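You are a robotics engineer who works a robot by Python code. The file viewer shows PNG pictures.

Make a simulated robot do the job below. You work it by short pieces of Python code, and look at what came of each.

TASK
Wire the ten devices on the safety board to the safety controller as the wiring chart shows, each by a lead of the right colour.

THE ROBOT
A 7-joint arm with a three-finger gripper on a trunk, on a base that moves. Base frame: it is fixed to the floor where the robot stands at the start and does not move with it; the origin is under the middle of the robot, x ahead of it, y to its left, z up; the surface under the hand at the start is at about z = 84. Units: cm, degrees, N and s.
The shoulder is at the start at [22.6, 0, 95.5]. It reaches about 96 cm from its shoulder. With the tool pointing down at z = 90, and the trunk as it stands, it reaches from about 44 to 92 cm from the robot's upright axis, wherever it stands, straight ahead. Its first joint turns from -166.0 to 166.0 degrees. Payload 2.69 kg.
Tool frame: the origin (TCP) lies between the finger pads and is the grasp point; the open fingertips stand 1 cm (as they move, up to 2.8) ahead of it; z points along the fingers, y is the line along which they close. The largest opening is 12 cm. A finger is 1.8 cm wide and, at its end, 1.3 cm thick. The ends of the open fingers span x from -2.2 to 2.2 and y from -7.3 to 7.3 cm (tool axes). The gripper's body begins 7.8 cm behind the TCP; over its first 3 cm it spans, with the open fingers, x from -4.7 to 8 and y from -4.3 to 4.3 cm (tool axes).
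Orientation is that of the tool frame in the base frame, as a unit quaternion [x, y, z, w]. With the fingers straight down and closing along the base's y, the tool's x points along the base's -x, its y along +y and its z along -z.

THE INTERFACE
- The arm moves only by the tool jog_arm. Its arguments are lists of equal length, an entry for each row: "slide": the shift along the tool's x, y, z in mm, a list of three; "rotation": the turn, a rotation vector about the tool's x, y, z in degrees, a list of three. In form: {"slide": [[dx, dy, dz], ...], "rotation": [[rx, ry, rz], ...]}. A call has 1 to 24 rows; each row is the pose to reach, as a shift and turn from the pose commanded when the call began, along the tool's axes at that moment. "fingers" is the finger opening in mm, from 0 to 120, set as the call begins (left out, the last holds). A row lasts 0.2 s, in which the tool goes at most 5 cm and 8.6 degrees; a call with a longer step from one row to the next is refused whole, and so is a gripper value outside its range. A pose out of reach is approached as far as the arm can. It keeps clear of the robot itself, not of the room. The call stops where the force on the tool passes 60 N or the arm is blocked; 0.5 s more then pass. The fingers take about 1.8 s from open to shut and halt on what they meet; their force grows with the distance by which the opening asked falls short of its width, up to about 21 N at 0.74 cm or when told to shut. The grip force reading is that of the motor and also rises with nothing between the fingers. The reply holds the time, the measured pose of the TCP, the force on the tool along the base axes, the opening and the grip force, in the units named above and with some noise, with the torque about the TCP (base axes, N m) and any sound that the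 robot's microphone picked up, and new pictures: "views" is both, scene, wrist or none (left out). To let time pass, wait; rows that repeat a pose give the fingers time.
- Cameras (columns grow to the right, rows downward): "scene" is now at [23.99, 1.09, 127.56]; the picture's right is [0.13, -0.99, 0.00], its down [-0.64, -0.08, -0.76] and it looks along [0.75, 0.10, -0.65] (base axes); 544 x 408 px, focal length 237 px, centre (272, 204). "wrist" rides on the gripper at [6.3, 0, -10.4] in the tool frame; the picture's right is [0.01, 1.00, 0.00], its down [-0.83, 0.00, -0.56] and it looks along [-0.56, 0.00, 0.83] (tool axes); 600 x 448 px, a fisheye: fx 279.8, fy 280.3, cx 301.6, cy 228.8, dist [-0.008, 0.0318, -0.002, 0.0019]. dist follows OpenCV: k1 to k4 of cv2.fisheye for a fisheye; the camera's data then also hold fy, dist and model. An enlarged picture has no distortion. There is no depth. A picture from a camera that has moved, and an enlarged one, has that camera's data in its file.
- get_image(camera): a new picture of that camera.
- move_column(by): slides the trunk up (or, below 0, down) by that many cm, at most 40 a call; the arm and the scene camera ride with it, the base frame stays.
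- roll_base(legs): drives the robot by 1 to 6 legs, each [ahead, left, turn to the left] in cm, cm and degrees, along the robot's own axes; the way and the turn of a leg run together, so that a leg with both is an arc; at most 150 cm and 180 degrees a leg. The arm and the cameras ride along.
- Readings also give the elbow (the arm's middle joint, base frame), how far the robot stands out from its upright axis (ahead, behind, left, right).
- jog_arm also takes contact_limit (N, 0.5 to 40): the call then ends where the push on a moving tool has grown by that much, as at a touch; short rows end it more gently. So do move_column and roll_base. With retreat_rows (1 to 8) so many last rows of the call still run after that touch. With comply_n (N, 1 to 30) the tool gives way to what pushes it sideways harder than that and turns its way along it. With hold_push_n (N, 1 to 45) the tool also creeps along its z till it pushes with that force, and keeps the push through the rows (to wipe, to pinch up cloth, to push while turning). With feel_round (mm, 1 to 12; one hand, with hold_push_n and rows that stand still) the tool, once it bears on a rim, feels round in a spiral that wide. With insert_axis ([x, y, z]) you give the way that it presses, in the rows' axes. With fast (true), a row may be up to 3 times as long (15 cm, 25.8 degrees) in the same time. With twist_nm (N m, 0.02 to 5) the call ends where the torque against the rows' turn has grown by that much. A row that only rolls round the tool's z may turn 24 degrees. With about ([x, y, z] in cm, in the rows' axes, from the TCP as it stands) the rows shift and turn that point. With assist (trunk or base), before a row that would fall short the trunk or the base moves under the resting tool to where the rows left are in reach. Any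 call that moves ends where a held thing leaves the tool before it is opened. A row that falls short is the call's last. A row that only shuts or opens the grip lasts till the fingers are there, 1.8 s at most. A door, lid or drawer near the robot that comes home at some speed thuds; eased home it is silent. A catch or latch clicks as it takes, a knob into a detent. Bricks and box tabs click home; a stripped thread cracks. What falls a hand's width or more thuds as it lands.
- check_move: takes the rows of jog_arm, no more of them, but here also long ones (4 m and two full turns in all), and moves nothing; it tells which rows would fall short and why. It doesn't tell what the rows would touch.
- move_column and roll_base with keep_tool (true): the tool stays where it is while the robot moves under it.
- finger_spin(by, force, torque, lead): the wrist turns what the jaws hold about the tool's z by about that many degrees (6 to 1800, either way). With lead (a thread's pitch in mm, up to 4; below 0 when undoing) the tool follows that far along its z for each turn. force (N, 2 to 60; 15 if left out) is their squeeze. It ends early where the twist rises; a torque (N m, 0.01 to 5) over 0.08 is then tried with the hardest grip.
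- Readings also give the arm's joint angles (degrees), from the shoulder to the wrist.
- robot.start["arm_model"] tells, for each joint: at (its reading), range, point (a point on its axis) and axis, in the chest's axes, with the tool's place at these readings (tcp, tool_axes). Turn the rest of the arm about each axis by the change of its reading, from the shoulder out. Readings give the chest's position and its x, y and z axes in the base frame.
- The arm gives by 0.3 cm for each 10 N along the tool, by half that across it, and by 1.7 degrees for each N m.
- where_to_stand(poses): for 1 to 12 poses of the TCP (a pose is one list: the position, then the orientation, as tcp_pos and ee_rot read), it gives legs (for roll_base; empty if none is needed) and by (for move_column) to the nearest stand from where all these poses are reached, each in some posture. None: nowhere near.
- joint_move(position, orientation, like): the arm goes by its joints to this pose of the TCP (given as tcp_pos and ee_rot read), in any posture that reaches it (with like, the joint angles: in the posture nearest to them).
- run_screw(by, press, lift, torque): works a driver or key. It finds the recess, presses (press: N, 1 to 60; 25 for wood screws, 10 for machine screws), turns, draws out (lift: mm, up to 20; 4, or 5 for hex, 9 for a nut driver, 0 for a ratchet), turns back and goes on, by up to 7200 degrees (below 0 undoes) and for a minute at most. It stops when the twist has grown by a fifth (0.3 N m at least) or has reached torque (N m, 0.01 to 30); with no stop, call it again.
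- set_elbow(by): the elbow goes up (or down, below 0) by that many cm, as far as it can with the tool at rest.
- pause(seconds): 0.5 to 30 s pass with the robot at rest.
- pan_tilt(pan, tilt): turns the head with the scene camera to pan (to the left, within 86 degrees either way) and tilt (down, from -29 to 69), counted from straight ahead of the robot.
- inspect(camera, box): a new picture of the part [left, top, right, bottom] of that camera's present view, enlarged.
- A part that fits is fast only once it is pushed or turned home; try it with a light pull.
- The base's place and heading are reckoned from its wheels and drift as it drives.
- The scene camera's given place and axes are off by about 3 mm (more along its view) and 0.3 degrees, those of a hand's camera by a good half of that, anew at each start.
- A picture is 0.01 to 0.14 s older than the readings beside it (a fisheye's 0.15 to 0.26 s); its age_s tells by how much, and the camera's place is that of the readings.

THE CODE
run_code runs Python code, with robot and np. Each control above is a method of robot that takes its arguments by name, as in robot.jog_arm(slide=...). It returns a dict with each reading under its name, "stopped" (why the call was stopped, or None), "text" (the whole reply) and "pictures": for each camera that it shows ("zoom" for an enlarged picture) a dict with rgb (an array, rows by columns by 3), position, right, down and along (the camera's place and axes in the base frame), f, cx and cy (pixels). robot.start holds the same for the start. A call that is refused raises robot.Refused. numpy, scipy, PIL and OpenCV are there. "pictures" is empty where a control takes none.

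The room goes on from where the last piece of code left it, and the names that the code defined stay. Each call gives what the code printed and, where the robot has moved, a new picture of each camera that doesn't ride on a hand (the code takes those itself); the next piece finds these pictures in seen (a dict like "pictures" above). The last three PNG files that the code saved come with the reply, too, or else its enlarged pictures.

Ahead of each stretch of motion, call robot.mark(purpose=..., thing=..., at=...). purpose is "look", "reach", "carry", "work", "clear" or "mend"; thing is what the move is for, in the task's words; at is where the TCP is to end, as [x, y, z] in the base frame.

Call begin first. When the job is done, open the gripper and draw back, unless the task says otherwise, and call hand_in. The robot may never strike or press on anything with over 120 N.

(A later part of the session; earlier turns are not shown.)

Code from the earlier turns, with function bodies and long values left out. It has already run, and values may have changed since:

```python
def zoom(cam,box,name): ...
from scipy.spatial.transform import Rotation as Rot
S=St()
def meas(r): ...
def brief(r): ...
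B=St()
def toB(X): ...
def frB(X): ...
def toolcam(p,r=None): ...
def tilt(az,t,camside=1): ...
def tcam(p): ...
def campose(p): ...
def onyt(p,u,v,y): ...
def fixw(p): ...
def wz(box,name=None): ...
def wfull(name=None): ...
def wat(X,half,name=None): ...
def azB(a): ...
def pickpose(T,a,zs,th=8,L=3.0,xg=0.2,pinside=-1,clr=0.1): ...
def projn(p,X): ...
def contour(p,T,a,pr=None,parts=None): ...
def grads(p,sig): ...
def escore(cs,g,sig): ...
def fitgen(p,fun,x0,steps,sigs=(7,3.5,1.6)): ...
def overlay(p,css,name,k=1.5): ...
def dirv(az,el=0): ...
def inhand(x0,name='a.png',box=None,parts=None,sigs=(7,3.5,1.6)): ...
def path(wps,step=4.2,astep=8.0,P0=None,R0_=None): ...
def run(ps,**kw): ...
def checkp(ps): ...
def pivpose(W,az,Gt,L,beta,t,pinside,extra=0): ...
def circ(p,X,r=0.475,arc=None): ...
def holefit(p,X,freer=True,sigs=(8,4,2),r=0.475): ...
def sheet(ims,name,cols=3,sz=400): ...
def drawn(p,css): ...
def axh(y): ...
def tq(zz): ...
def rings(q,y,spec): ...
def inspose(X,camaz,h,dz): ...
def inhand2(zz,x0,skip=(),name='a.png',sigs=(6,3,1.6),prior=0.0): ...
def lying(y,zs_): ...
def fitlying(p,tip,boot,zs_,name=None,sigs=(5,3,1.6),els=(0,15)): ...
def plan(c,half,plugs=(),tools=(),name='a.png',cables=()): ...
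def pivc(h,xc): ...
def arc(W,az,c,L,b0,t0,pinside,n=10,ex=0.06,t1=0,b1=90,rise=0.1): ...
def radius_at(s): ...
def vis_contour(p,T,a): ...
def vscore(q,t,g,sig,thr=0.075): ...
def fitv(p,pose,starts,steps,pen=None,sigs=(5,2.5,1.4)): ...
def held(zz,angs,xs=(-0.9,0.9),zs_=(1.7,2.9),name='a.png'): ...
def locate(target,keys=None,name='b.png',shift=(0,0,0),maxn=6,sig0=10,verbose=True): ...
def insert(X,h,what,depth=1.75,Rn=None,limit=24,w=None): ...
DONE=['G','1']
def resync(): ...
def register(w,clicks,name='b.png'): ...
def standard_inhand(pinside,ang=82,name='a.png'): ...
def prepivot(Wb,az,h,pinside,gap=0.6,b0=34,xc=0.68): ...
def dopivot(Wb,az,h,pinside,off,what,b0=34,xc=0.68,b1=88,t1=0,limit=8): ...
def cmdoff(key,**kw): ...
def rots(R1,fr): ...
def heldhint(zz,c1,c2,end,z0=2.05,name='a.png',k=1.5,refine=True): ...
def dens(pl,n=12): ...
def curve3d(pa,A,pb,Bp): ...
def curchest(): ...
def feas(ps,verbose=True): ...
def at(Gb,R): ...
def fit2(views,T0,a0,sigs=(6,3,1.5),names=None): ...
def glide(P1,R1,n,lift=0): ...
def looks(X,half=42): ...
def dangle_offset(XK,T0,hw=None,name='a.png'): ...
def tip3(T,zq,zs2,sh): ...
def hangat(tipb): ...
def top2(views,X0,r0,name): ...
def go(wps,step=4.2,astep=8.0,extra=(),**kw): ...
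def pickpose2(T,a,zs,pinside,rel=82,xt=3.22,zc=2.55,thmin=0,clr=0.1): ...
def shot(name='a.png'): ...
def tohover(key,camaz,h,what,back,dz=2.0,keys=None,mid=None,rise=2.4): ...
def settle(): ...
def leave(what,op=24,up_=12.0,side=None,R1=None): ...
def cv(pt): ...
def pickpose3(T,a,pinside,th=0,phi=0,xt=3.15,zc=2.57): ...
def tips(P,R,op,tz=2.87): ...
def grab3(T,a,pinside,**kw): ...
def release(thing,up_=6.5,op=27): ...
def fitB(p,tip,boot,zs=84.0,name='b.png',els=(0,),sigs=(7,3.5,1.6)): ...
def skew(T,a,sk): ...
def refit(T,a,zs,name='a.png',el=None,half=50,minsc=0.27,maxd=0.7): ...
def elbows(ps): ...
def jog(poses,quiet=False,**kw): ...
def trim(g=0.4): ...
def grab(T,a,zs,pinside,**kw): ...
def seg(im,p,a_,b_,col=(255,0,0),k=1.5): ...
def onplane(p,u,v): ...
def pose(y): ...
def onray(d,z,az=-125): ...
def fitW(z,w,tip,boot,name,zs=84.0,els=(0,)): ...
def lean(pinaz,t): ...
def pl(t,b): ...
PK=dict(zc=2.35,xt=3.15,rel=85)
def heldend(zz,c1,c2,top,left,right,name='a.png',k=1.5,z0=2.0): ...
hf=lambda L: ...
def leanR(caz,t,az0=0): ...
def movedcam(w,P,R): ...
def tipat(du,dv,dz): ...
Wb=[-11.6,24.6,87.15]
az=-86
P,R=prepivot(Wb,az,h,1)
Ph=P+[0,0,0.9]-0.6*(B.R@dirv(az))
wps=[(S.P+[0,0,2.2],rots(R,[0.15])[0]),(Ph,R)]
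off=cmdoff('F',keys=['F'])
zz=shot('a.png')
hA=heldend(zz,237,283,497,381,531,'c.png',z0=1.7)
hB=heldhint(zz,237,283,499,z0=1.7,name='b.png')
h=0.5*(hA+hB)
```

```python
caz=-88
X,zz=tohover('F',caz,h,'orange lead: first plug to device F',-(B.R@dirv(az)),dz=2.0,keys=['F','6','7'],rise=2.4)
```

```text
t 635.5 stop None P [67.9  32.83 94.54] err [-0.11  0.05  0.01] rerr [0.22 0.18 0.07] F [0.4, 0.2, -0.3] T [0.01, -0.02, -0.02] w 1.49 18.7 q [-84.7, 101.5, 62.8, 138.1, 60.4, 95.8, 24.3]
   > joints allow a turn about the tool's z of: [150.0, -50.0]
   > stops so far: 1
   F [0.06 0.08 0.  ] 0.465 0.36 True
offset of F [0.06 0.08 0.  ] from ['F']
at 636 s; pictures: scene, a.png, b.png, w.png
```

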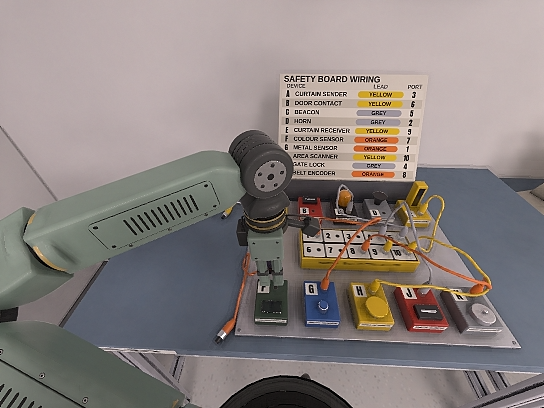

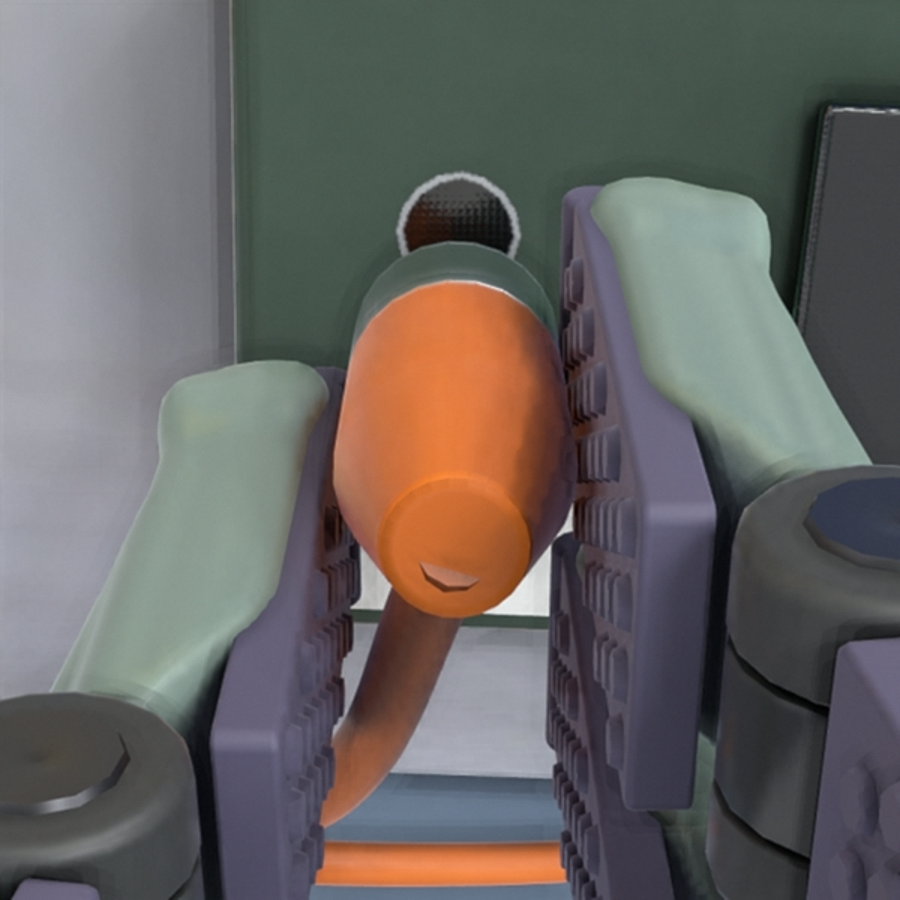

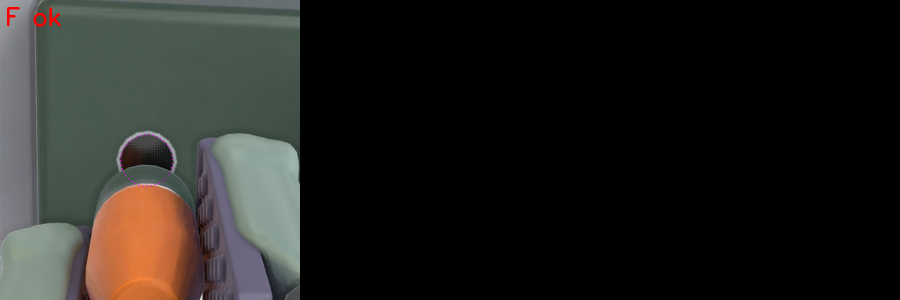

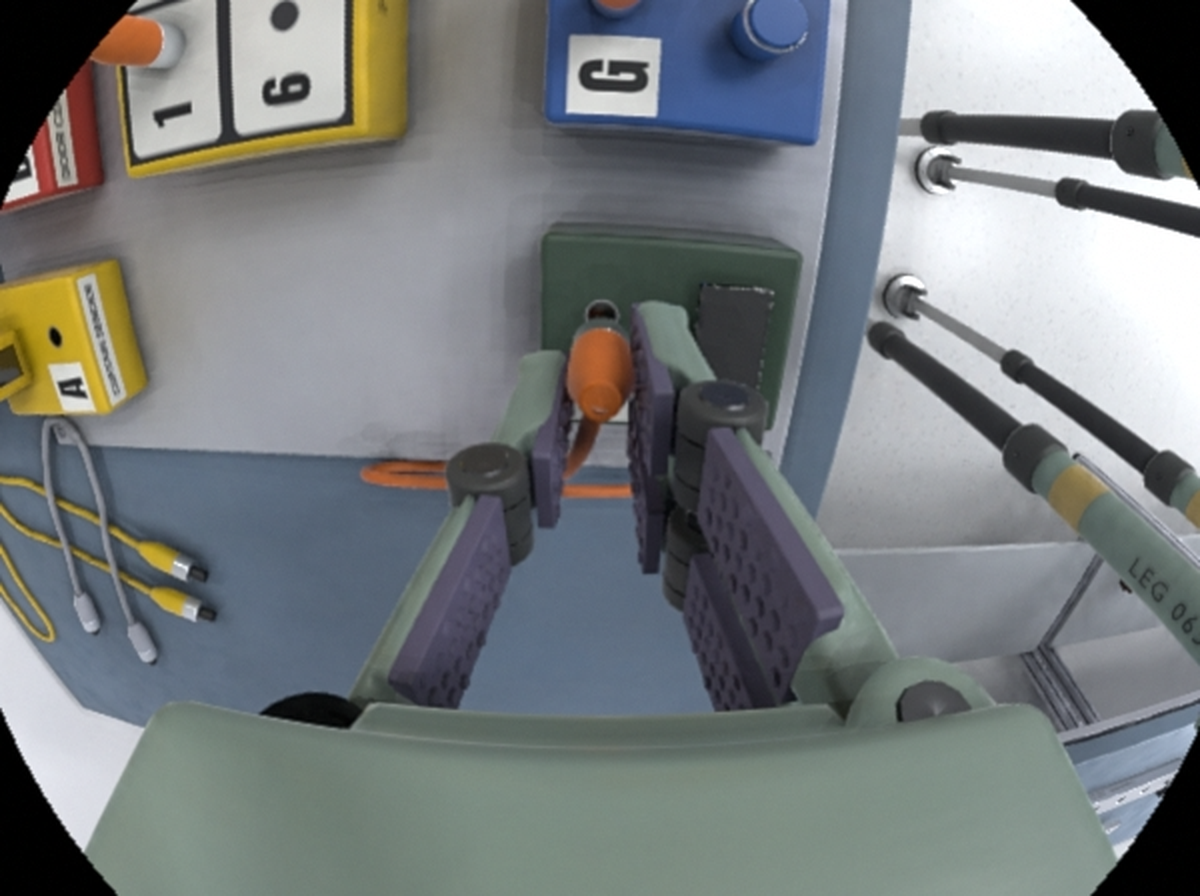

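```python
hA=heldend(zz,242,281,473,379,530,'c.png',z0=1.62)
hB=heldhint(zz,242,281,475,z0=1.62,name='b.png')
h=0.5*(hA+hB)
r,snap=insert(X,h,'orange lead: plug into device F',Rn=inspose(X,caz,h,0)[1],depth=1.95,limit=26)
settle();zz=shot('a.png')
```

```text
end fit G3 [ 1.05 -0.    1.55] angle -6.37900090800905 tip [ 0.71 -0.    4.54] res [ 0.23 -0.31  0.07  0.1  -0.1  -0.27]
hint fit [ 1.02  0.02  1.62 -6.06  0.  ] [ 0.03 -0.04  0.01  0.01]
held: tip [0.74 0.01 4.53] angle [-5.74  0.16] G3 [1.04 0.   1.54]
hole minus tip [-0.02  0.04 -2.06]
t 638.4 stop None P [67.97 33.04 91.1 ] err [-0.05  0.01  0.64] rerr [-0.28 -0.17  0.16] F [-0.9, -1.4, 16.1] T [-0.19, 0.06, -0.02] w 1.49 19.5 q [-87.0, 96.8, 67.5, 140.5, 65.3, 92.9, 25.9]
   > joints allow a turn about the tool's z of: [150.0, -80.0]
   > heard: snap
   > stops so far: 1
depth 1.31 SNAP
at 639 s; pictures: scene, c.png, b.png, a.png
```

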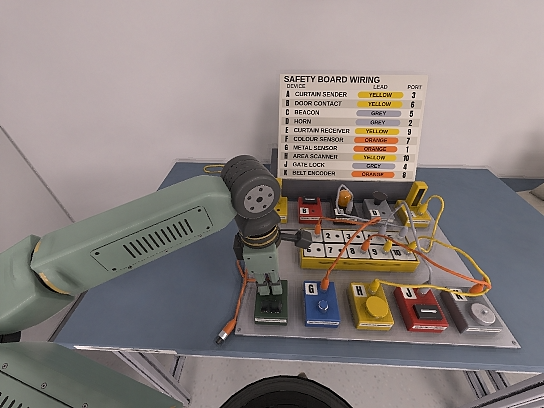

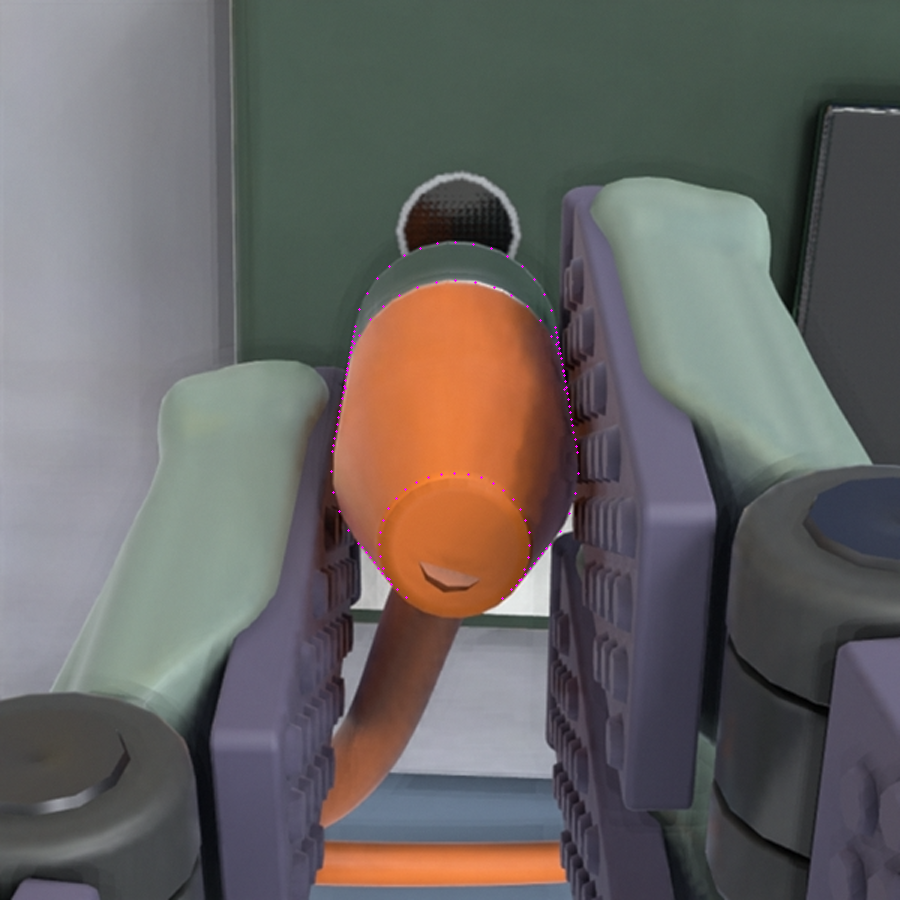

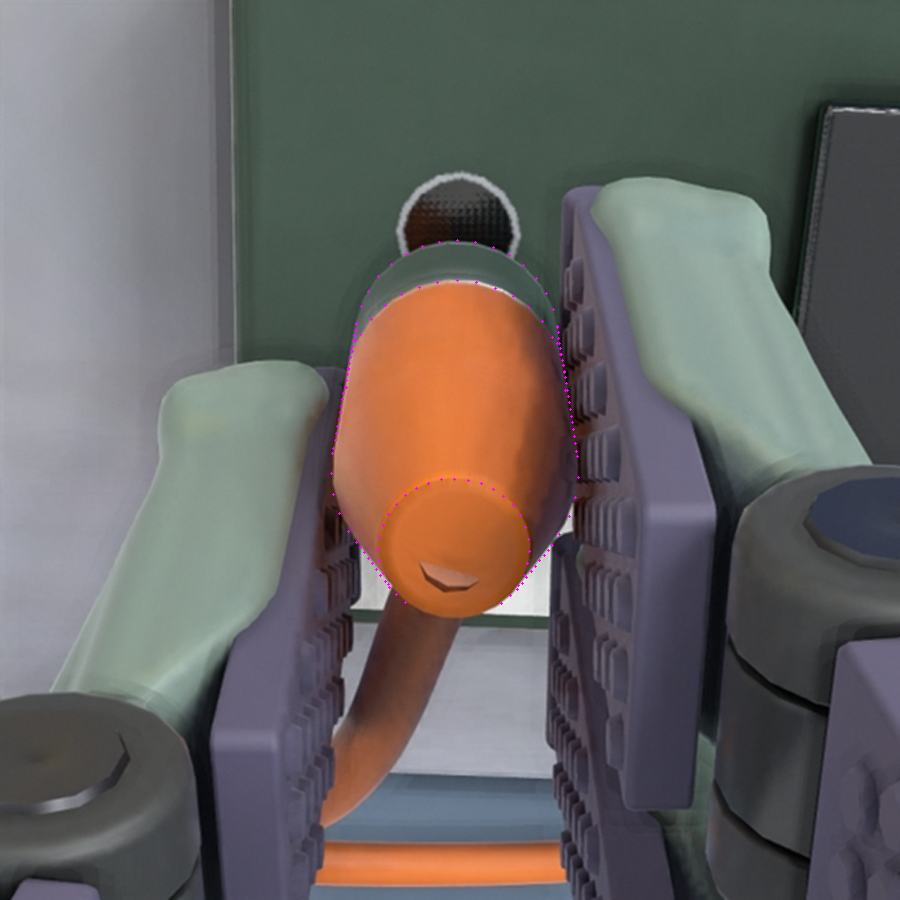

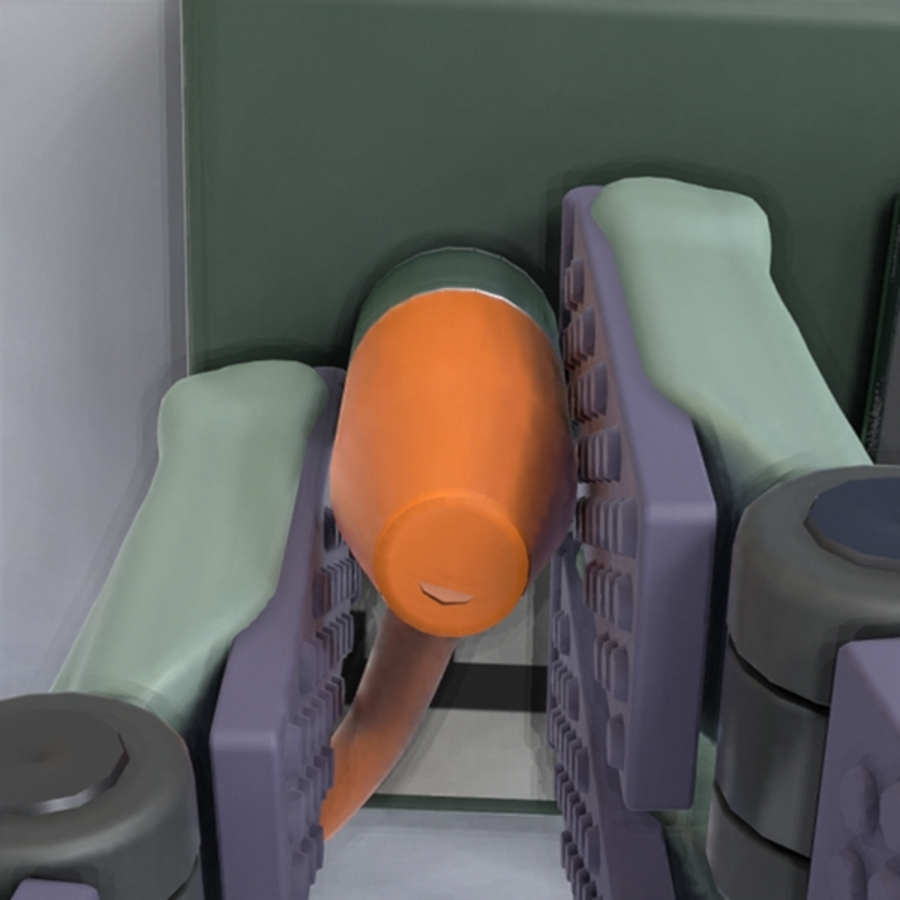

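```python
DONE.append('F')
release('orange lead at device F',8,21.5)
P0=S.P.copy()
r=jog(path([(P0+[0,0,3.5],S.R),(frB([-12.5,22,99]),tilt(-78,0,1))],step=3.0),contact_limit=5)
settle();w=wfull('w.png');sz=zoom('scene',[196,305,256,350],'a.png')
```

```text
t 643.2 stop None P [67.39 33.17 98.91] err [-0.15 -0.08 -0.09] rerr [-0.16  0.16  0.29] F [0.3, 0.1, 0.2] T [-0.02, 0.0, 0.0] w 2.12 0.0 q [-85.4, 108.1, 57.3, 134.6, 53.9, 98.4, 15.3]
   > joints allow a turn about the tool's z of: [160.0, -10.0]
   > stops so far: 1
at 644 s; pictures: scene, w.png, a.png
```

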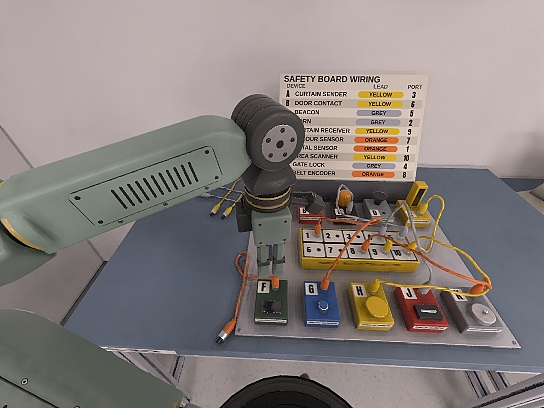

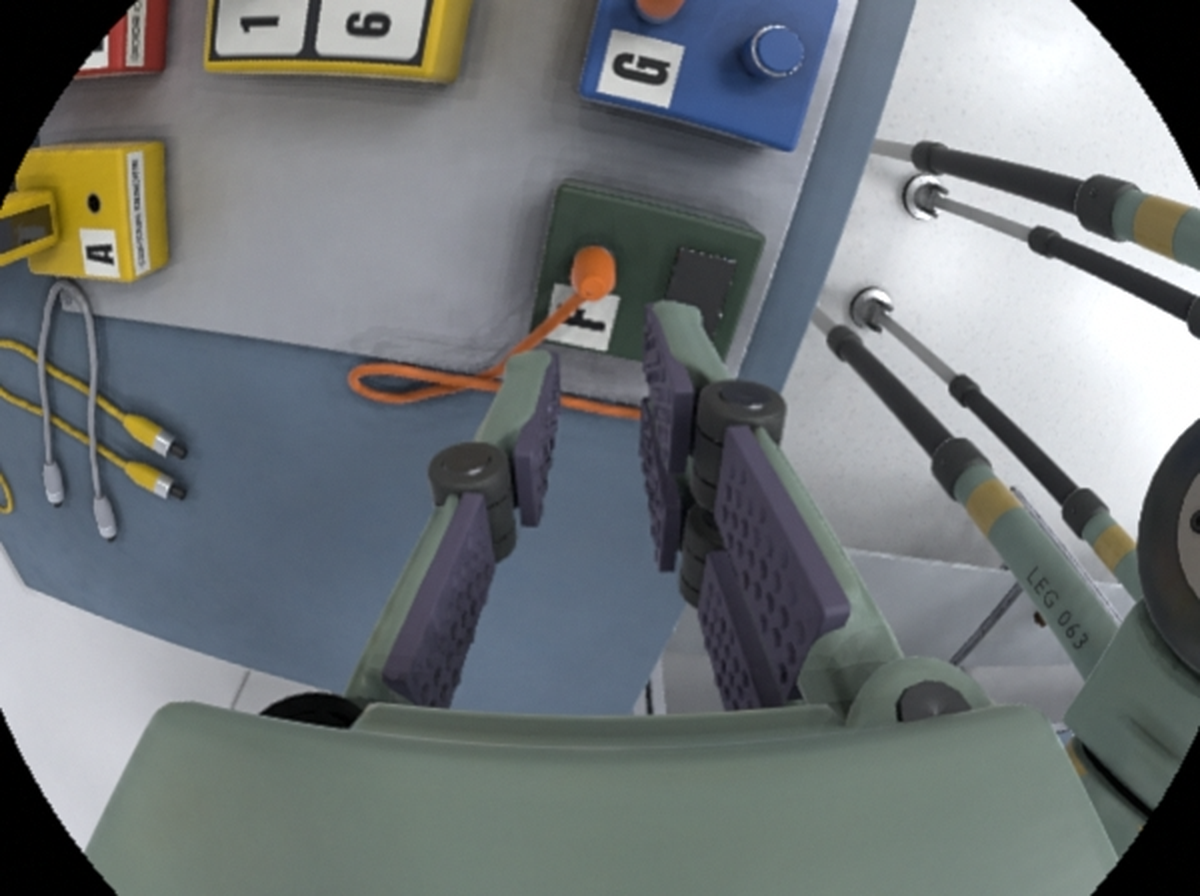

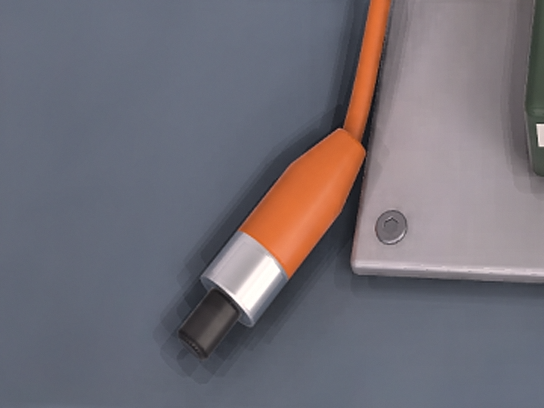

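```python
To,ao=fitlying(sz,(193,345),(350,140),84.0,'b.png',sigs=(7,4,2.5,1.6),els=(0,))[:2]
P,R=pickpose2(To,ao,84.0,-1,**PK);print(toB(P));tips(P,R,2.1)
for rows in ([(S.P,tilt(-60,0,1))],[(S.P,tilt(-30,0,1))],path([(P+[0,0,12],R)]),path([(P+[0,0,12],R),(P,R)])):
    print(checkp(rows)[:420]);print()
r_=robot.where_to_stand(poses=[list(P)+list(Rot.from_matrix(R).as_quat())]);print(r_['text'])
```

```text
tip [-21.98  31.4   84.74] boot [-17.66  28.7   84.8 ] az 147.9 el 0.7 score 0.335
pick: tilt 4.3 finger clearance 0.1 tip in tool [-3.15  0.    2.57]
[-19.16  29.63  87.06]
single [[-19.7, 30.86, 84.26], [-19.54, 31.11, 84.26], [-18.85, 32.22, 84.26], [-18.18, 29.91, 84.13], [-18.02, 30.16, 84.13], [-17.33, 31.26, 84.13]]
pair [[-21.6, 30.28, 84.36], [-21.76, 30.02, 84.36], [-22.45, 28.92, 84.36], [-17.88, 27.95, 84.03], [-18.04, 27.69, 84.03], [-18.73, 26.59, 84.03]]
every row is in reach

every row is in reach

every row is in reach

would fall short: row 9, 10 (row 9: joint 4 at its end (1 is at the shoulder); short by 2.1 cm and 0.0 degrees; the last pose is in reach with the trunk moved by -5.0 cm; with assist the robot looks for a place from which the rows are in reach)

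legs: []
by: -10.0
at 644 s; pictures: scene, b.png
```

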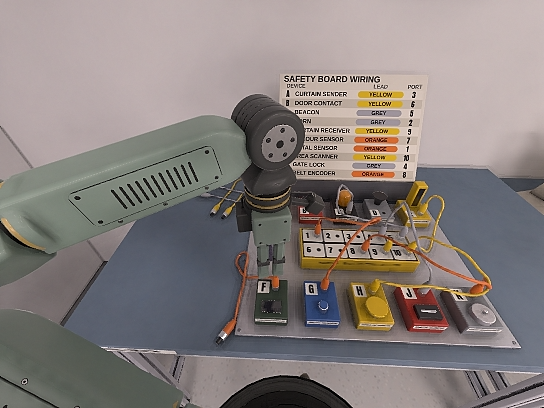

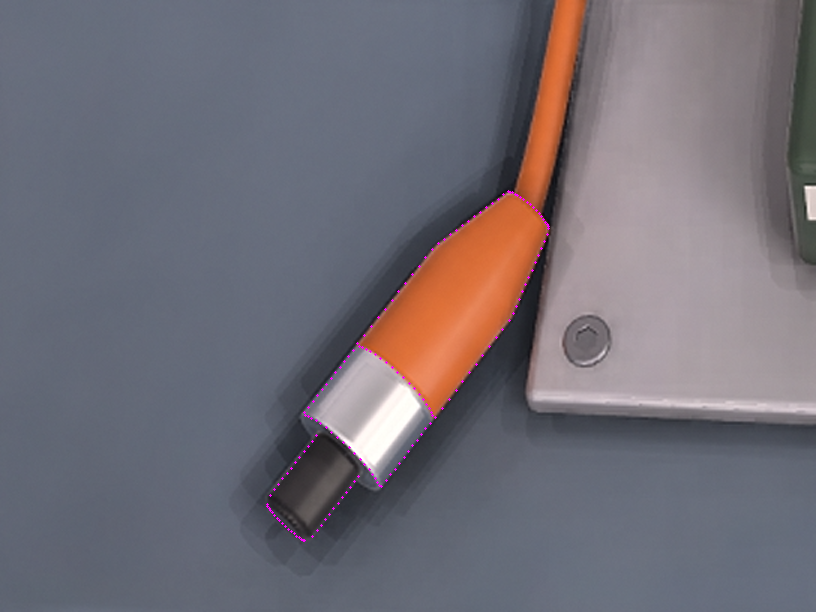

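```python
trim()
robot.mark(purpose='reach',thing='orange lead for F-7: second plug',at=P.tolist())
wps=[(P+[0,0,12.0],R)];print(elbows(path(wps)))
r=go(wps)
r=robot.move_column(by=-9.0);S.last=r;brief(r)
S.P=S.P-[0,0,9.0]
r=settle();w=wfull('w.png');print(meas(r)[0]-S.P,w['P']-S.P,r['elbow'],r['chest position'])
To,ao=refit(To,ao,84.0,el=0,maxd=1.0)
```

```text
[-32.46  52.15 115.41]
t 645.5 stop None P [62.34 41.94 98.98] err [-0.02 -0.01 -0.08] rerr [-0.2  -0.31  0.08] F [-0.1, 0.1, 0.7] T [0.0, 0.0, 0.03] w 2.12 0.1 q [-108.1, 110.3, 53.5, 139.4, 48.4, 99.6, -13.4]
   > joints allow a turn about the tool's z of: [190.0, 0.0]
   > stops so far: 1
t 647.2 stop None P [62.33 41.99 90.02] err [-0.03  0.04 -9.04] rerr [-0.05 -0.24 -0.18] F [0.8, 0.2, -1.1] T [0.02, 0.0, 0.03] w 2.12 0.0 q [-107.7, 110.0, 53.5, 139.4, 48.5, 100.0, -13.7]
   > stops so far: 1
[-0.02  0.04 -0.08] [ 0.15  0.06 -0.03] [41.4, 68.91, 107.42] [30.35, 38.21, 93.31]
refit tip [-21.91  31.53  84.75] az 147.7 el 0 score 0.338 moved [0.08 0.12 0.01]
at 648 s; pictures: scene, w.png, a.png
```

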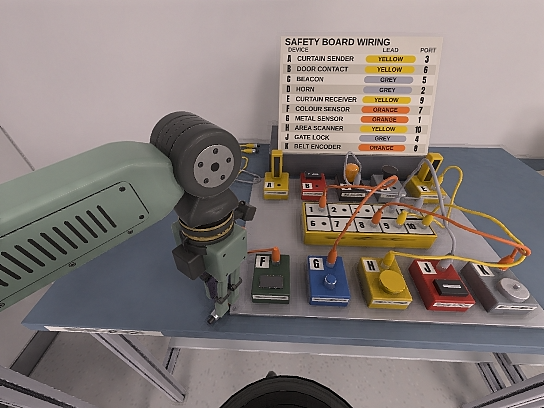

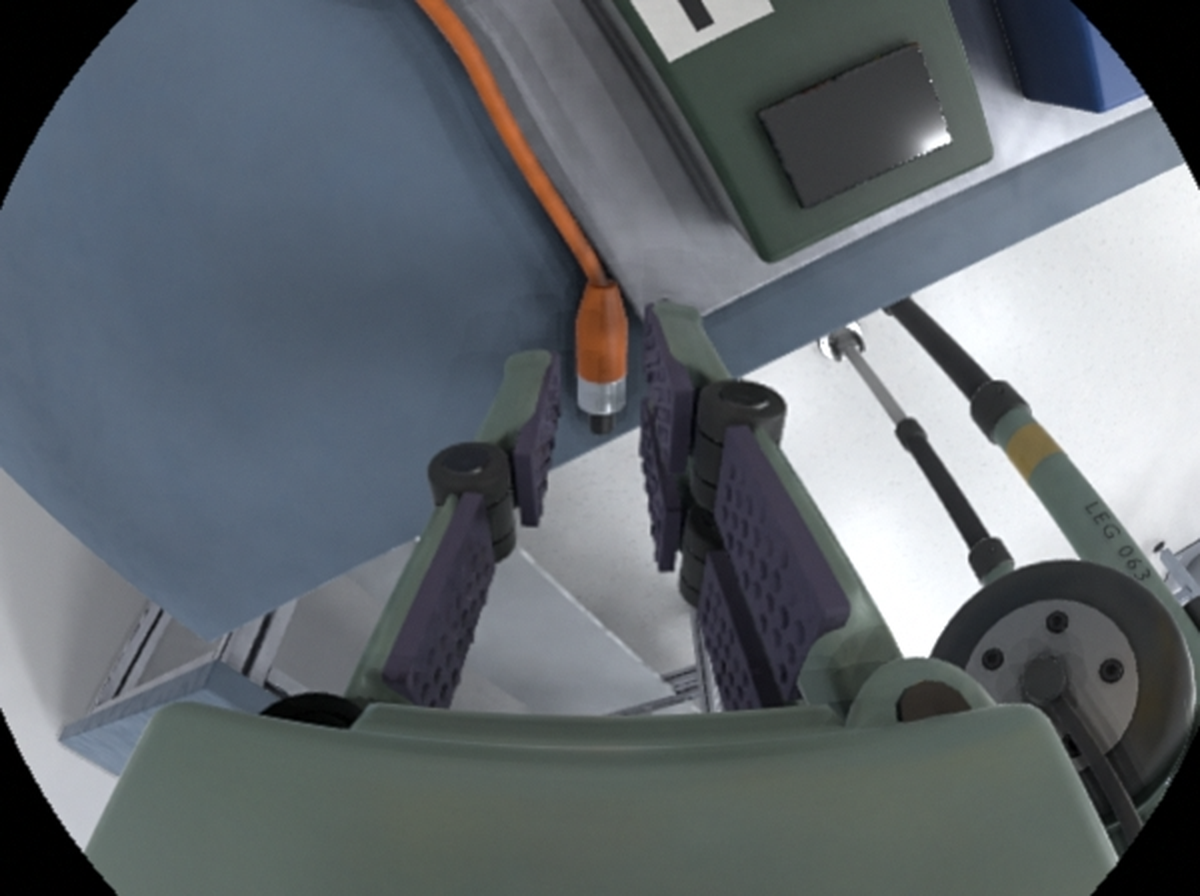

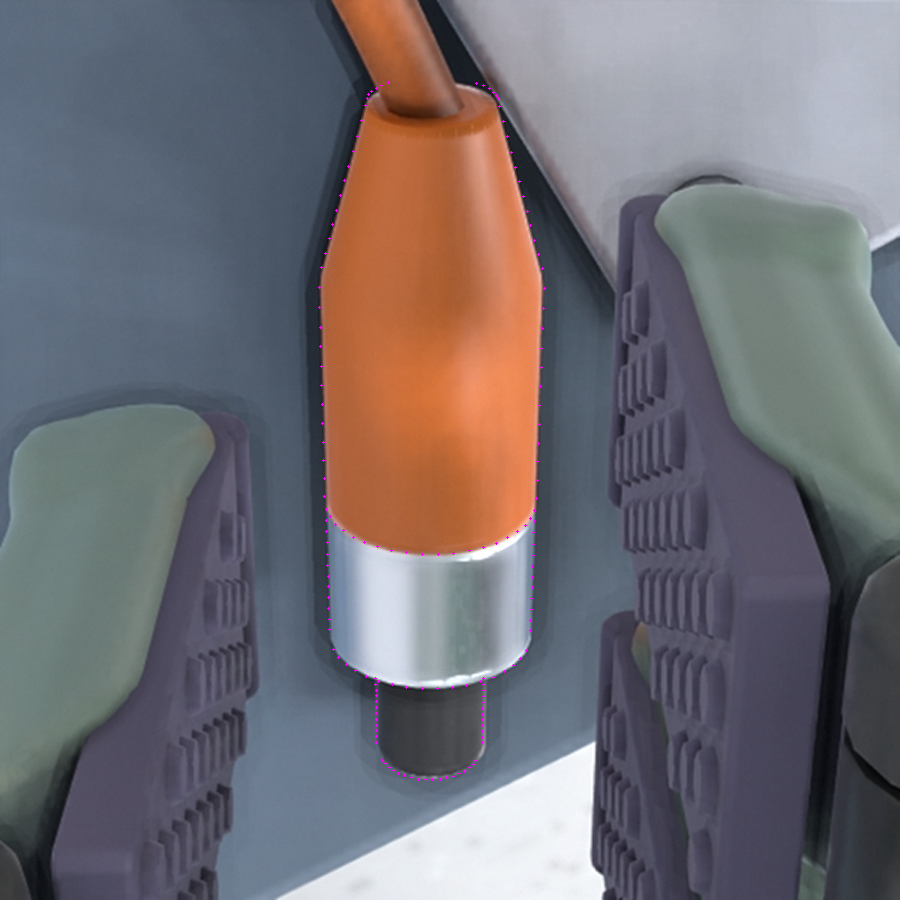

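```python
P,R=pickpose2(To,ao,84.0,-1,**PK)
R0v=tilt(azB(-ao),0,1);Pv=To-R0v@[-3.15,0,0];Pv[2]=84.66+2.87
vmin=min(toB(P+R@[x,2.36,2.87])[1] for x in(-2.2,2.2));lat=-R[:,1].copy();lat[2]=0;lat/=np.linalg.norm(lat)
need=28.3+0.15-vmin;sh=lat*need/(B.R.T@lat)[1];print('shift',np.linalg.norm(sh))
e=0.5*(w['P']-S.P)+0.5*(meas(S.last)[0]-S.P)
ps=[(Pv-e+[0,0,1.6],rots(R0v,[0.5])[0]),(Pv-e+[0,0,0.5],R0v),(Pv-e,R0v),(Pv-e+0.33*sh,R0v),(Pv-e+0.66*sh,R0v),(Pv-e+sh,R0v),(P-e+sh+[0,0,0.25],R),(P-e+sh,R)]
print(checkp(ps))
r=jog(ps,contact_limit=4)
settle();zz=wz([240,135,360,255],'a.png');w=wfull('w.png')
```

```text
pick: tilt 5.0 finger clearance 0.1 tip in tool [-3.15 -0.    2.62]
shift 2.065163606415332
every row is in reach
t 650.5 stop stopped in row 8: the force on the tool changed by as much as was asked; the commanded pose now lies on the row's line, as far along as the tool got P [63.72 43.49 87.33] err [0. 0. 0.] rerr [0. 0. 0.] F [-0.8, -0.1, 0.2] T [0.02, -0.05, -0.03] w 2.12 0.1 q [-107.6, 107.5, 59.3, 139.9, 54.5, 99.2, -11.7]
   > joints allow a turn about the tool's z of: [190.0, -10.0]
   > stops so far: 1
   > stopped in row 8: the force on the tool changed by as much as was asked; the commanded pose now lies on the row's line, as far along as the tool got
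at 651 s; pictures: scene, a.png, w.png
```

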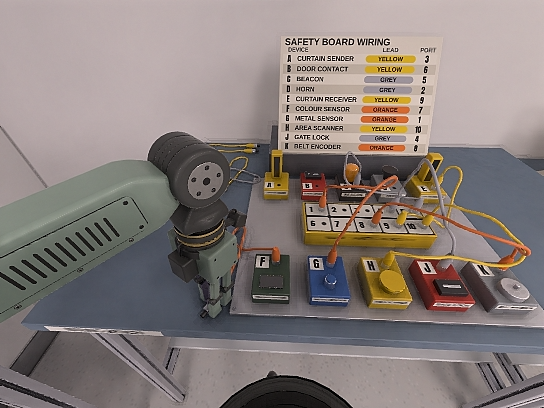

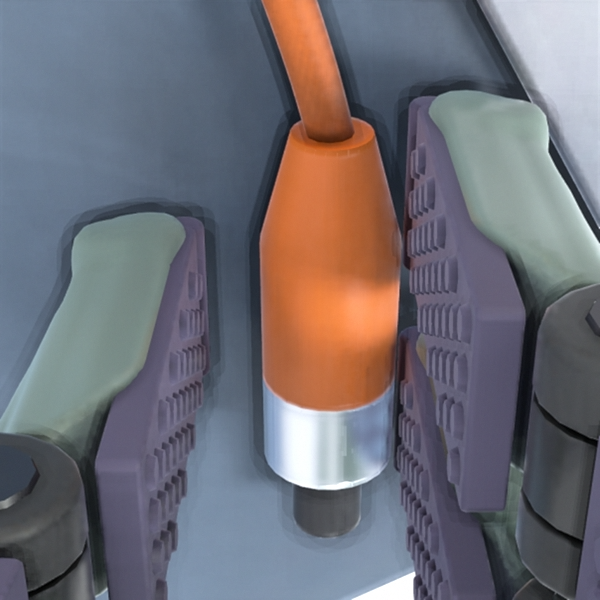

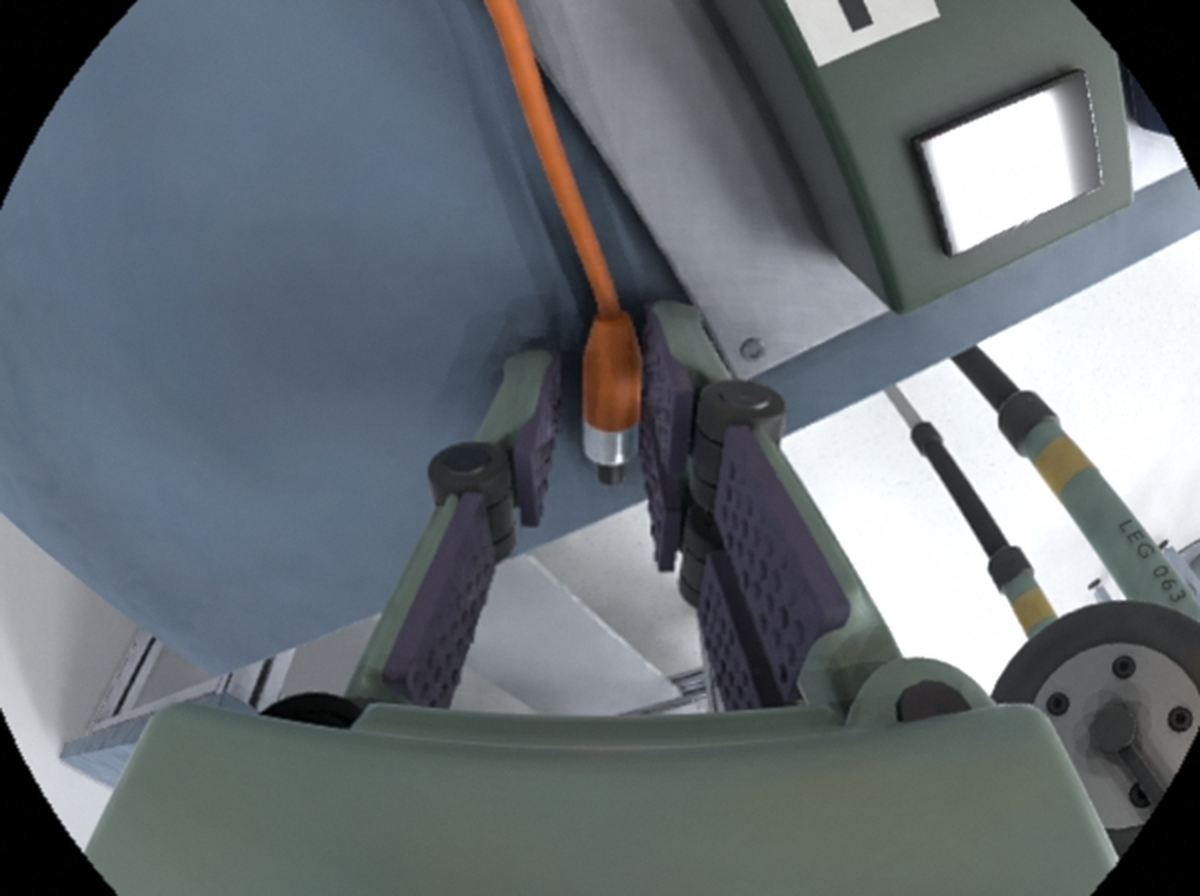

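```python
w=resync();print(toB(S.P),Rot.from_matrix(R.T@S.R).as_rotvec(degrees=True));tips(w['P'],w['R'],2.1)
Pt=S.P+0.25*lat;Pt[2]=87.12
r=jog([(S.P+0.2*lat,R),(Pt,R)],contact_limit=4)
r=jog([(S.P,S.R)],fingers=12);settle()
h,zz=standard_inhand(-1,85,'a.png');print(pivc(h,-0.68))
```

```text
[-18.04  31.43  87.39] [-0.26  0.08 -0.06]
single [[-18.59, 32.68, 84.62], [-18.43, 32.93, 84.62], [-17.73, 34.03, 84.62], [-17.07, 31.72, 84.47], [-16.91, 31.98, 84.47], [-16.22, 33.08, 84.46]]
pair [[-20.48, 32.1, 84.74], [-20.64, 31.85, 84.74], [-21.33, 30.75, 84.75], [-16.77, 29.76, 84.36], [-16.93, 29.51, 84.37], [-17.62, 28.41, 84.37]]
t 652.5 stop None P [64.03 43.63 87.  ] err [ 0.08 -0.07 -0.12] rerr [0.18 0.09 0.1 ] F [0.1, -0.2, 0.3] T [0.05, 0.04, -0.02] w 2.12 0.1 q [-107.1, 107.8, 60.3, 139.6, 55.1, 99.3, -11.6]
   > joints allow a turn about the tool's z of: [190.0, -10.0]
   > stops so far: 1
t 653.2 stop None P [64.03 43.63 86.99] err [ 0.08 -0.07 -0.13] rerr [0.18 0.09 0.1 ] F [-0.5, 0.2, 0.7] T [-0.01, 0.02, 0.02] w 1.5 5.6 q [-107.1, 107.8, 60.3, 139.6, 55.1, 99.3, -11.6]
   > mean force: [-0.03, -0.37, 0.13]
   > joints allow a turn about the tool's z of: [190.0, -10.0]
   > stops so far: 1
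held: tip [-3.21 -0.    2.68] angle [-85.57  -0.07] G3 [-0.22  0.    2.45] score 0.905
(array([-0.68,  0.  ,  2.49]), np.float64(2.537068056882081))
at 654 s; pictures: scene, a.png
```

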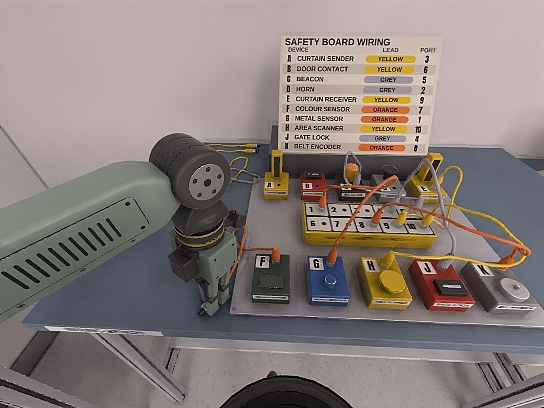

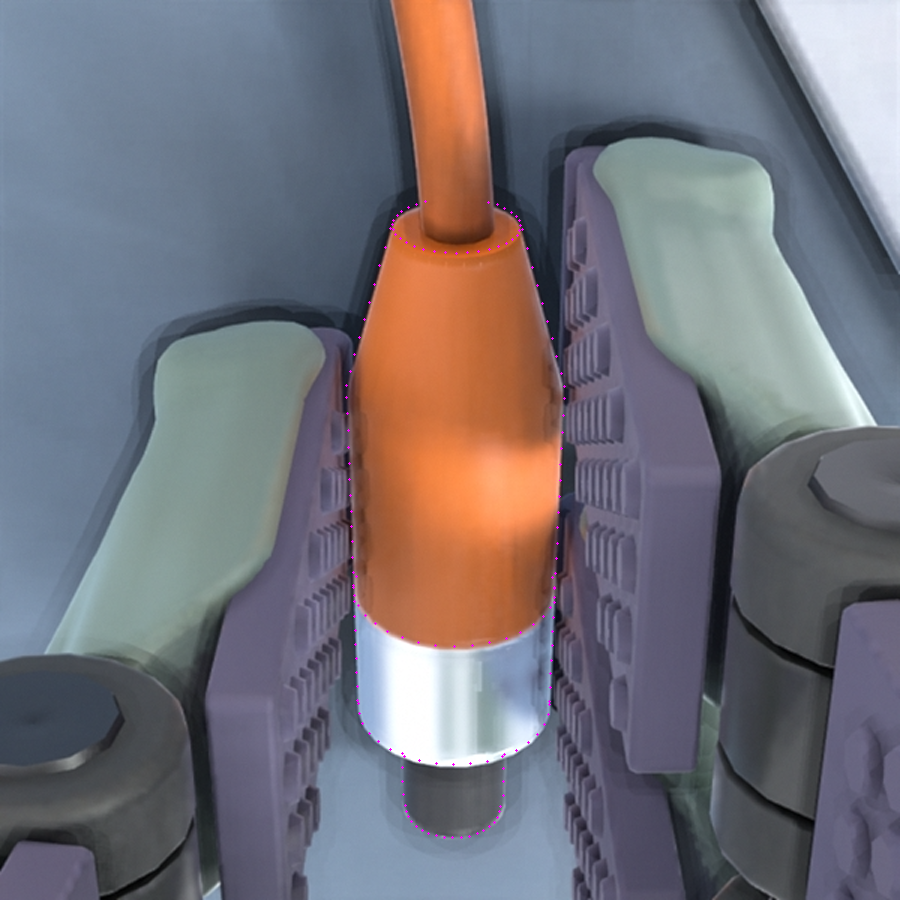

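```python
Wb=[-4.63,13.4,87.87];az=12
P,R=prepivot(Wb,az,h,-1);print(toB(P))
Ph=P+[0,0,2.0]-0.2*(B.R@dirv(az))
wps=[(S.P+[0,0,5],S.R),(frB([-11,30.5,103]),tilt(-62,0,1)),(frB([-5,22.5,107]),tilt(-120,0,1)),(frB([-6.3,15.8,101.5]),tilt(az+8,14,-1)),(Ph,R)]
ps=path(wps);print(len(ps),elbows(ps+[(P,R)]),checkp(ps+[(P,R)]));feas(ps[::3]+[(P,R)])
```

```text
[-6.87 12.92 91.46]
21 [-14.61  43.98 100.79] would fall short: row 6, 7, 8, 9, 10, 11, 12, 13, 14, 15 (row 6: the arm would meet the robot's body; short by 1.1 cm and 5.0 degrees; another posture of the arm reaches the last pose; with assist the robot looks for a place from which the rows are in reach)
[-17.91  31.64  89.2 ] [-107.  109.   57.  138.   52.  101.  -11.] 0.0
[-13.99  31.23  99.94] [-98. 112.  48. 121.  47. 111.   6.] 0.0
[ -9.4   29.35 104.36] [-87. 115.  49. 110.  49. 115.  27.] 0.0
[ -6.51  26.03 106.33] [-80. 119.  51. 104.  49. 115.  49.] 0.0
[ -4.97  22.32 106.99] [-73. 120.  52. 101.  49. 115.  68.] 0.0
[ -5.48  18.61 104.84] [-66. 117.  55. 101.  44. 115.  83.] 0.0
[-6.56 14.75 99.32] [-58. 108.  60. 104.  42. 115.  93.] 0.0
[-6.87 12.92 91.46] [-54. 100.  69. 107.  43. 112.  95.] 0.0
at 654 s; pictures: scene
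```

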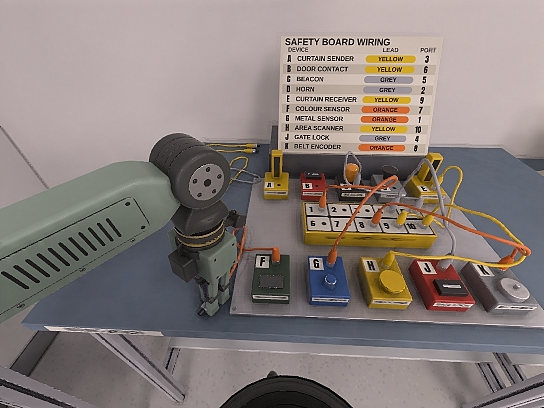

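```python
robot.mark(purpose='carry',thing='orange lead: second plug, to the controller\'s front wall to stand it upright',at=Ph.tolist())
r=robot.move_column(by=9.0);S.last=r
S.P=S.P+[0,0,9.0];brief(r)
wps=[(frB([-11,30.5,103]),tilt(-62,0,1)),(frB([-5,22.5,107]),tilt(-120,0,1)),(frB([-6.3,15.8,101.5]),tilt(az+8,14,-1)),(Ph,R)]
ps=path(wps);print(len(ps),elbows(ps+[(P,R)]),checkp(ps+[(P,R)]))
```

```text
t 655.5 stop None P [63.91 43.68 96.01] err [-0.04 -0.02 -0.11] rerr [0.18 0.09 0.1 ] F [-0.5, -0.2, -0.6] T [-0.04, 0.02, 0.03] w 1.5 5.5 q [-107.1, 107.8, 60.1, 139.5, 55.0, 99.4, -11.6]
   > stops so far: 1
20 [-13.71  44.18  99.85] every row is in reach
at 655 s; pictures: scene
```

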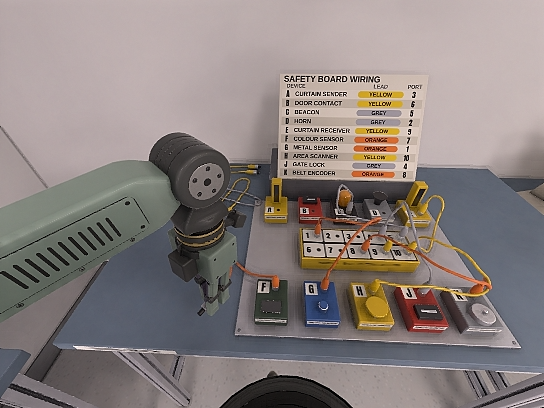

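```python
r=go(wps,extra=[(P,R)])
settle()
h2,zz=standard_inhand(-1,85,'a.png')
off=cmdoff('6',keys=['6','7','2'])
w=wfull('w.png');print(S.last['elbow'])
```

```text
t 659.9 stop None P [71.09 23.29 93.23] err [-0.15 -0.01 -0.23] rerr [0.32 0.23 0.04] F [-0.2, 0.3, -0.7] T [-0.05, -0.02, 0.0] w 1.5 5.9 q [-57.5, 102.6, 80.9, 112.2, 46.0, 101.5, 102.8]
   > joints allow a turn about the tool's z of: [80.0, -290.0]
   > stops so far: 1
held: tip [-3.27  0.01  2.76] angle [-85.94   0.33] G3 [-0.28 -0.    2.55] score 0.837
   6 [-0.1   0.04  0.  ] 0.459 0.21 False
   7 [-0.13  0.07  0.  ] 0.461 0.43 True
   2 [-0.16  0.06  0.  ] 0.461 0.44 True
offset of 6 [-0.14  0.06 -0.02] from ['7', '2']
commanded offset [-0.21  0.2   0.12]
[68.0, 56.48, 110.77]
at 661 s; pictures: scene, a.png, b.png, w.png
```

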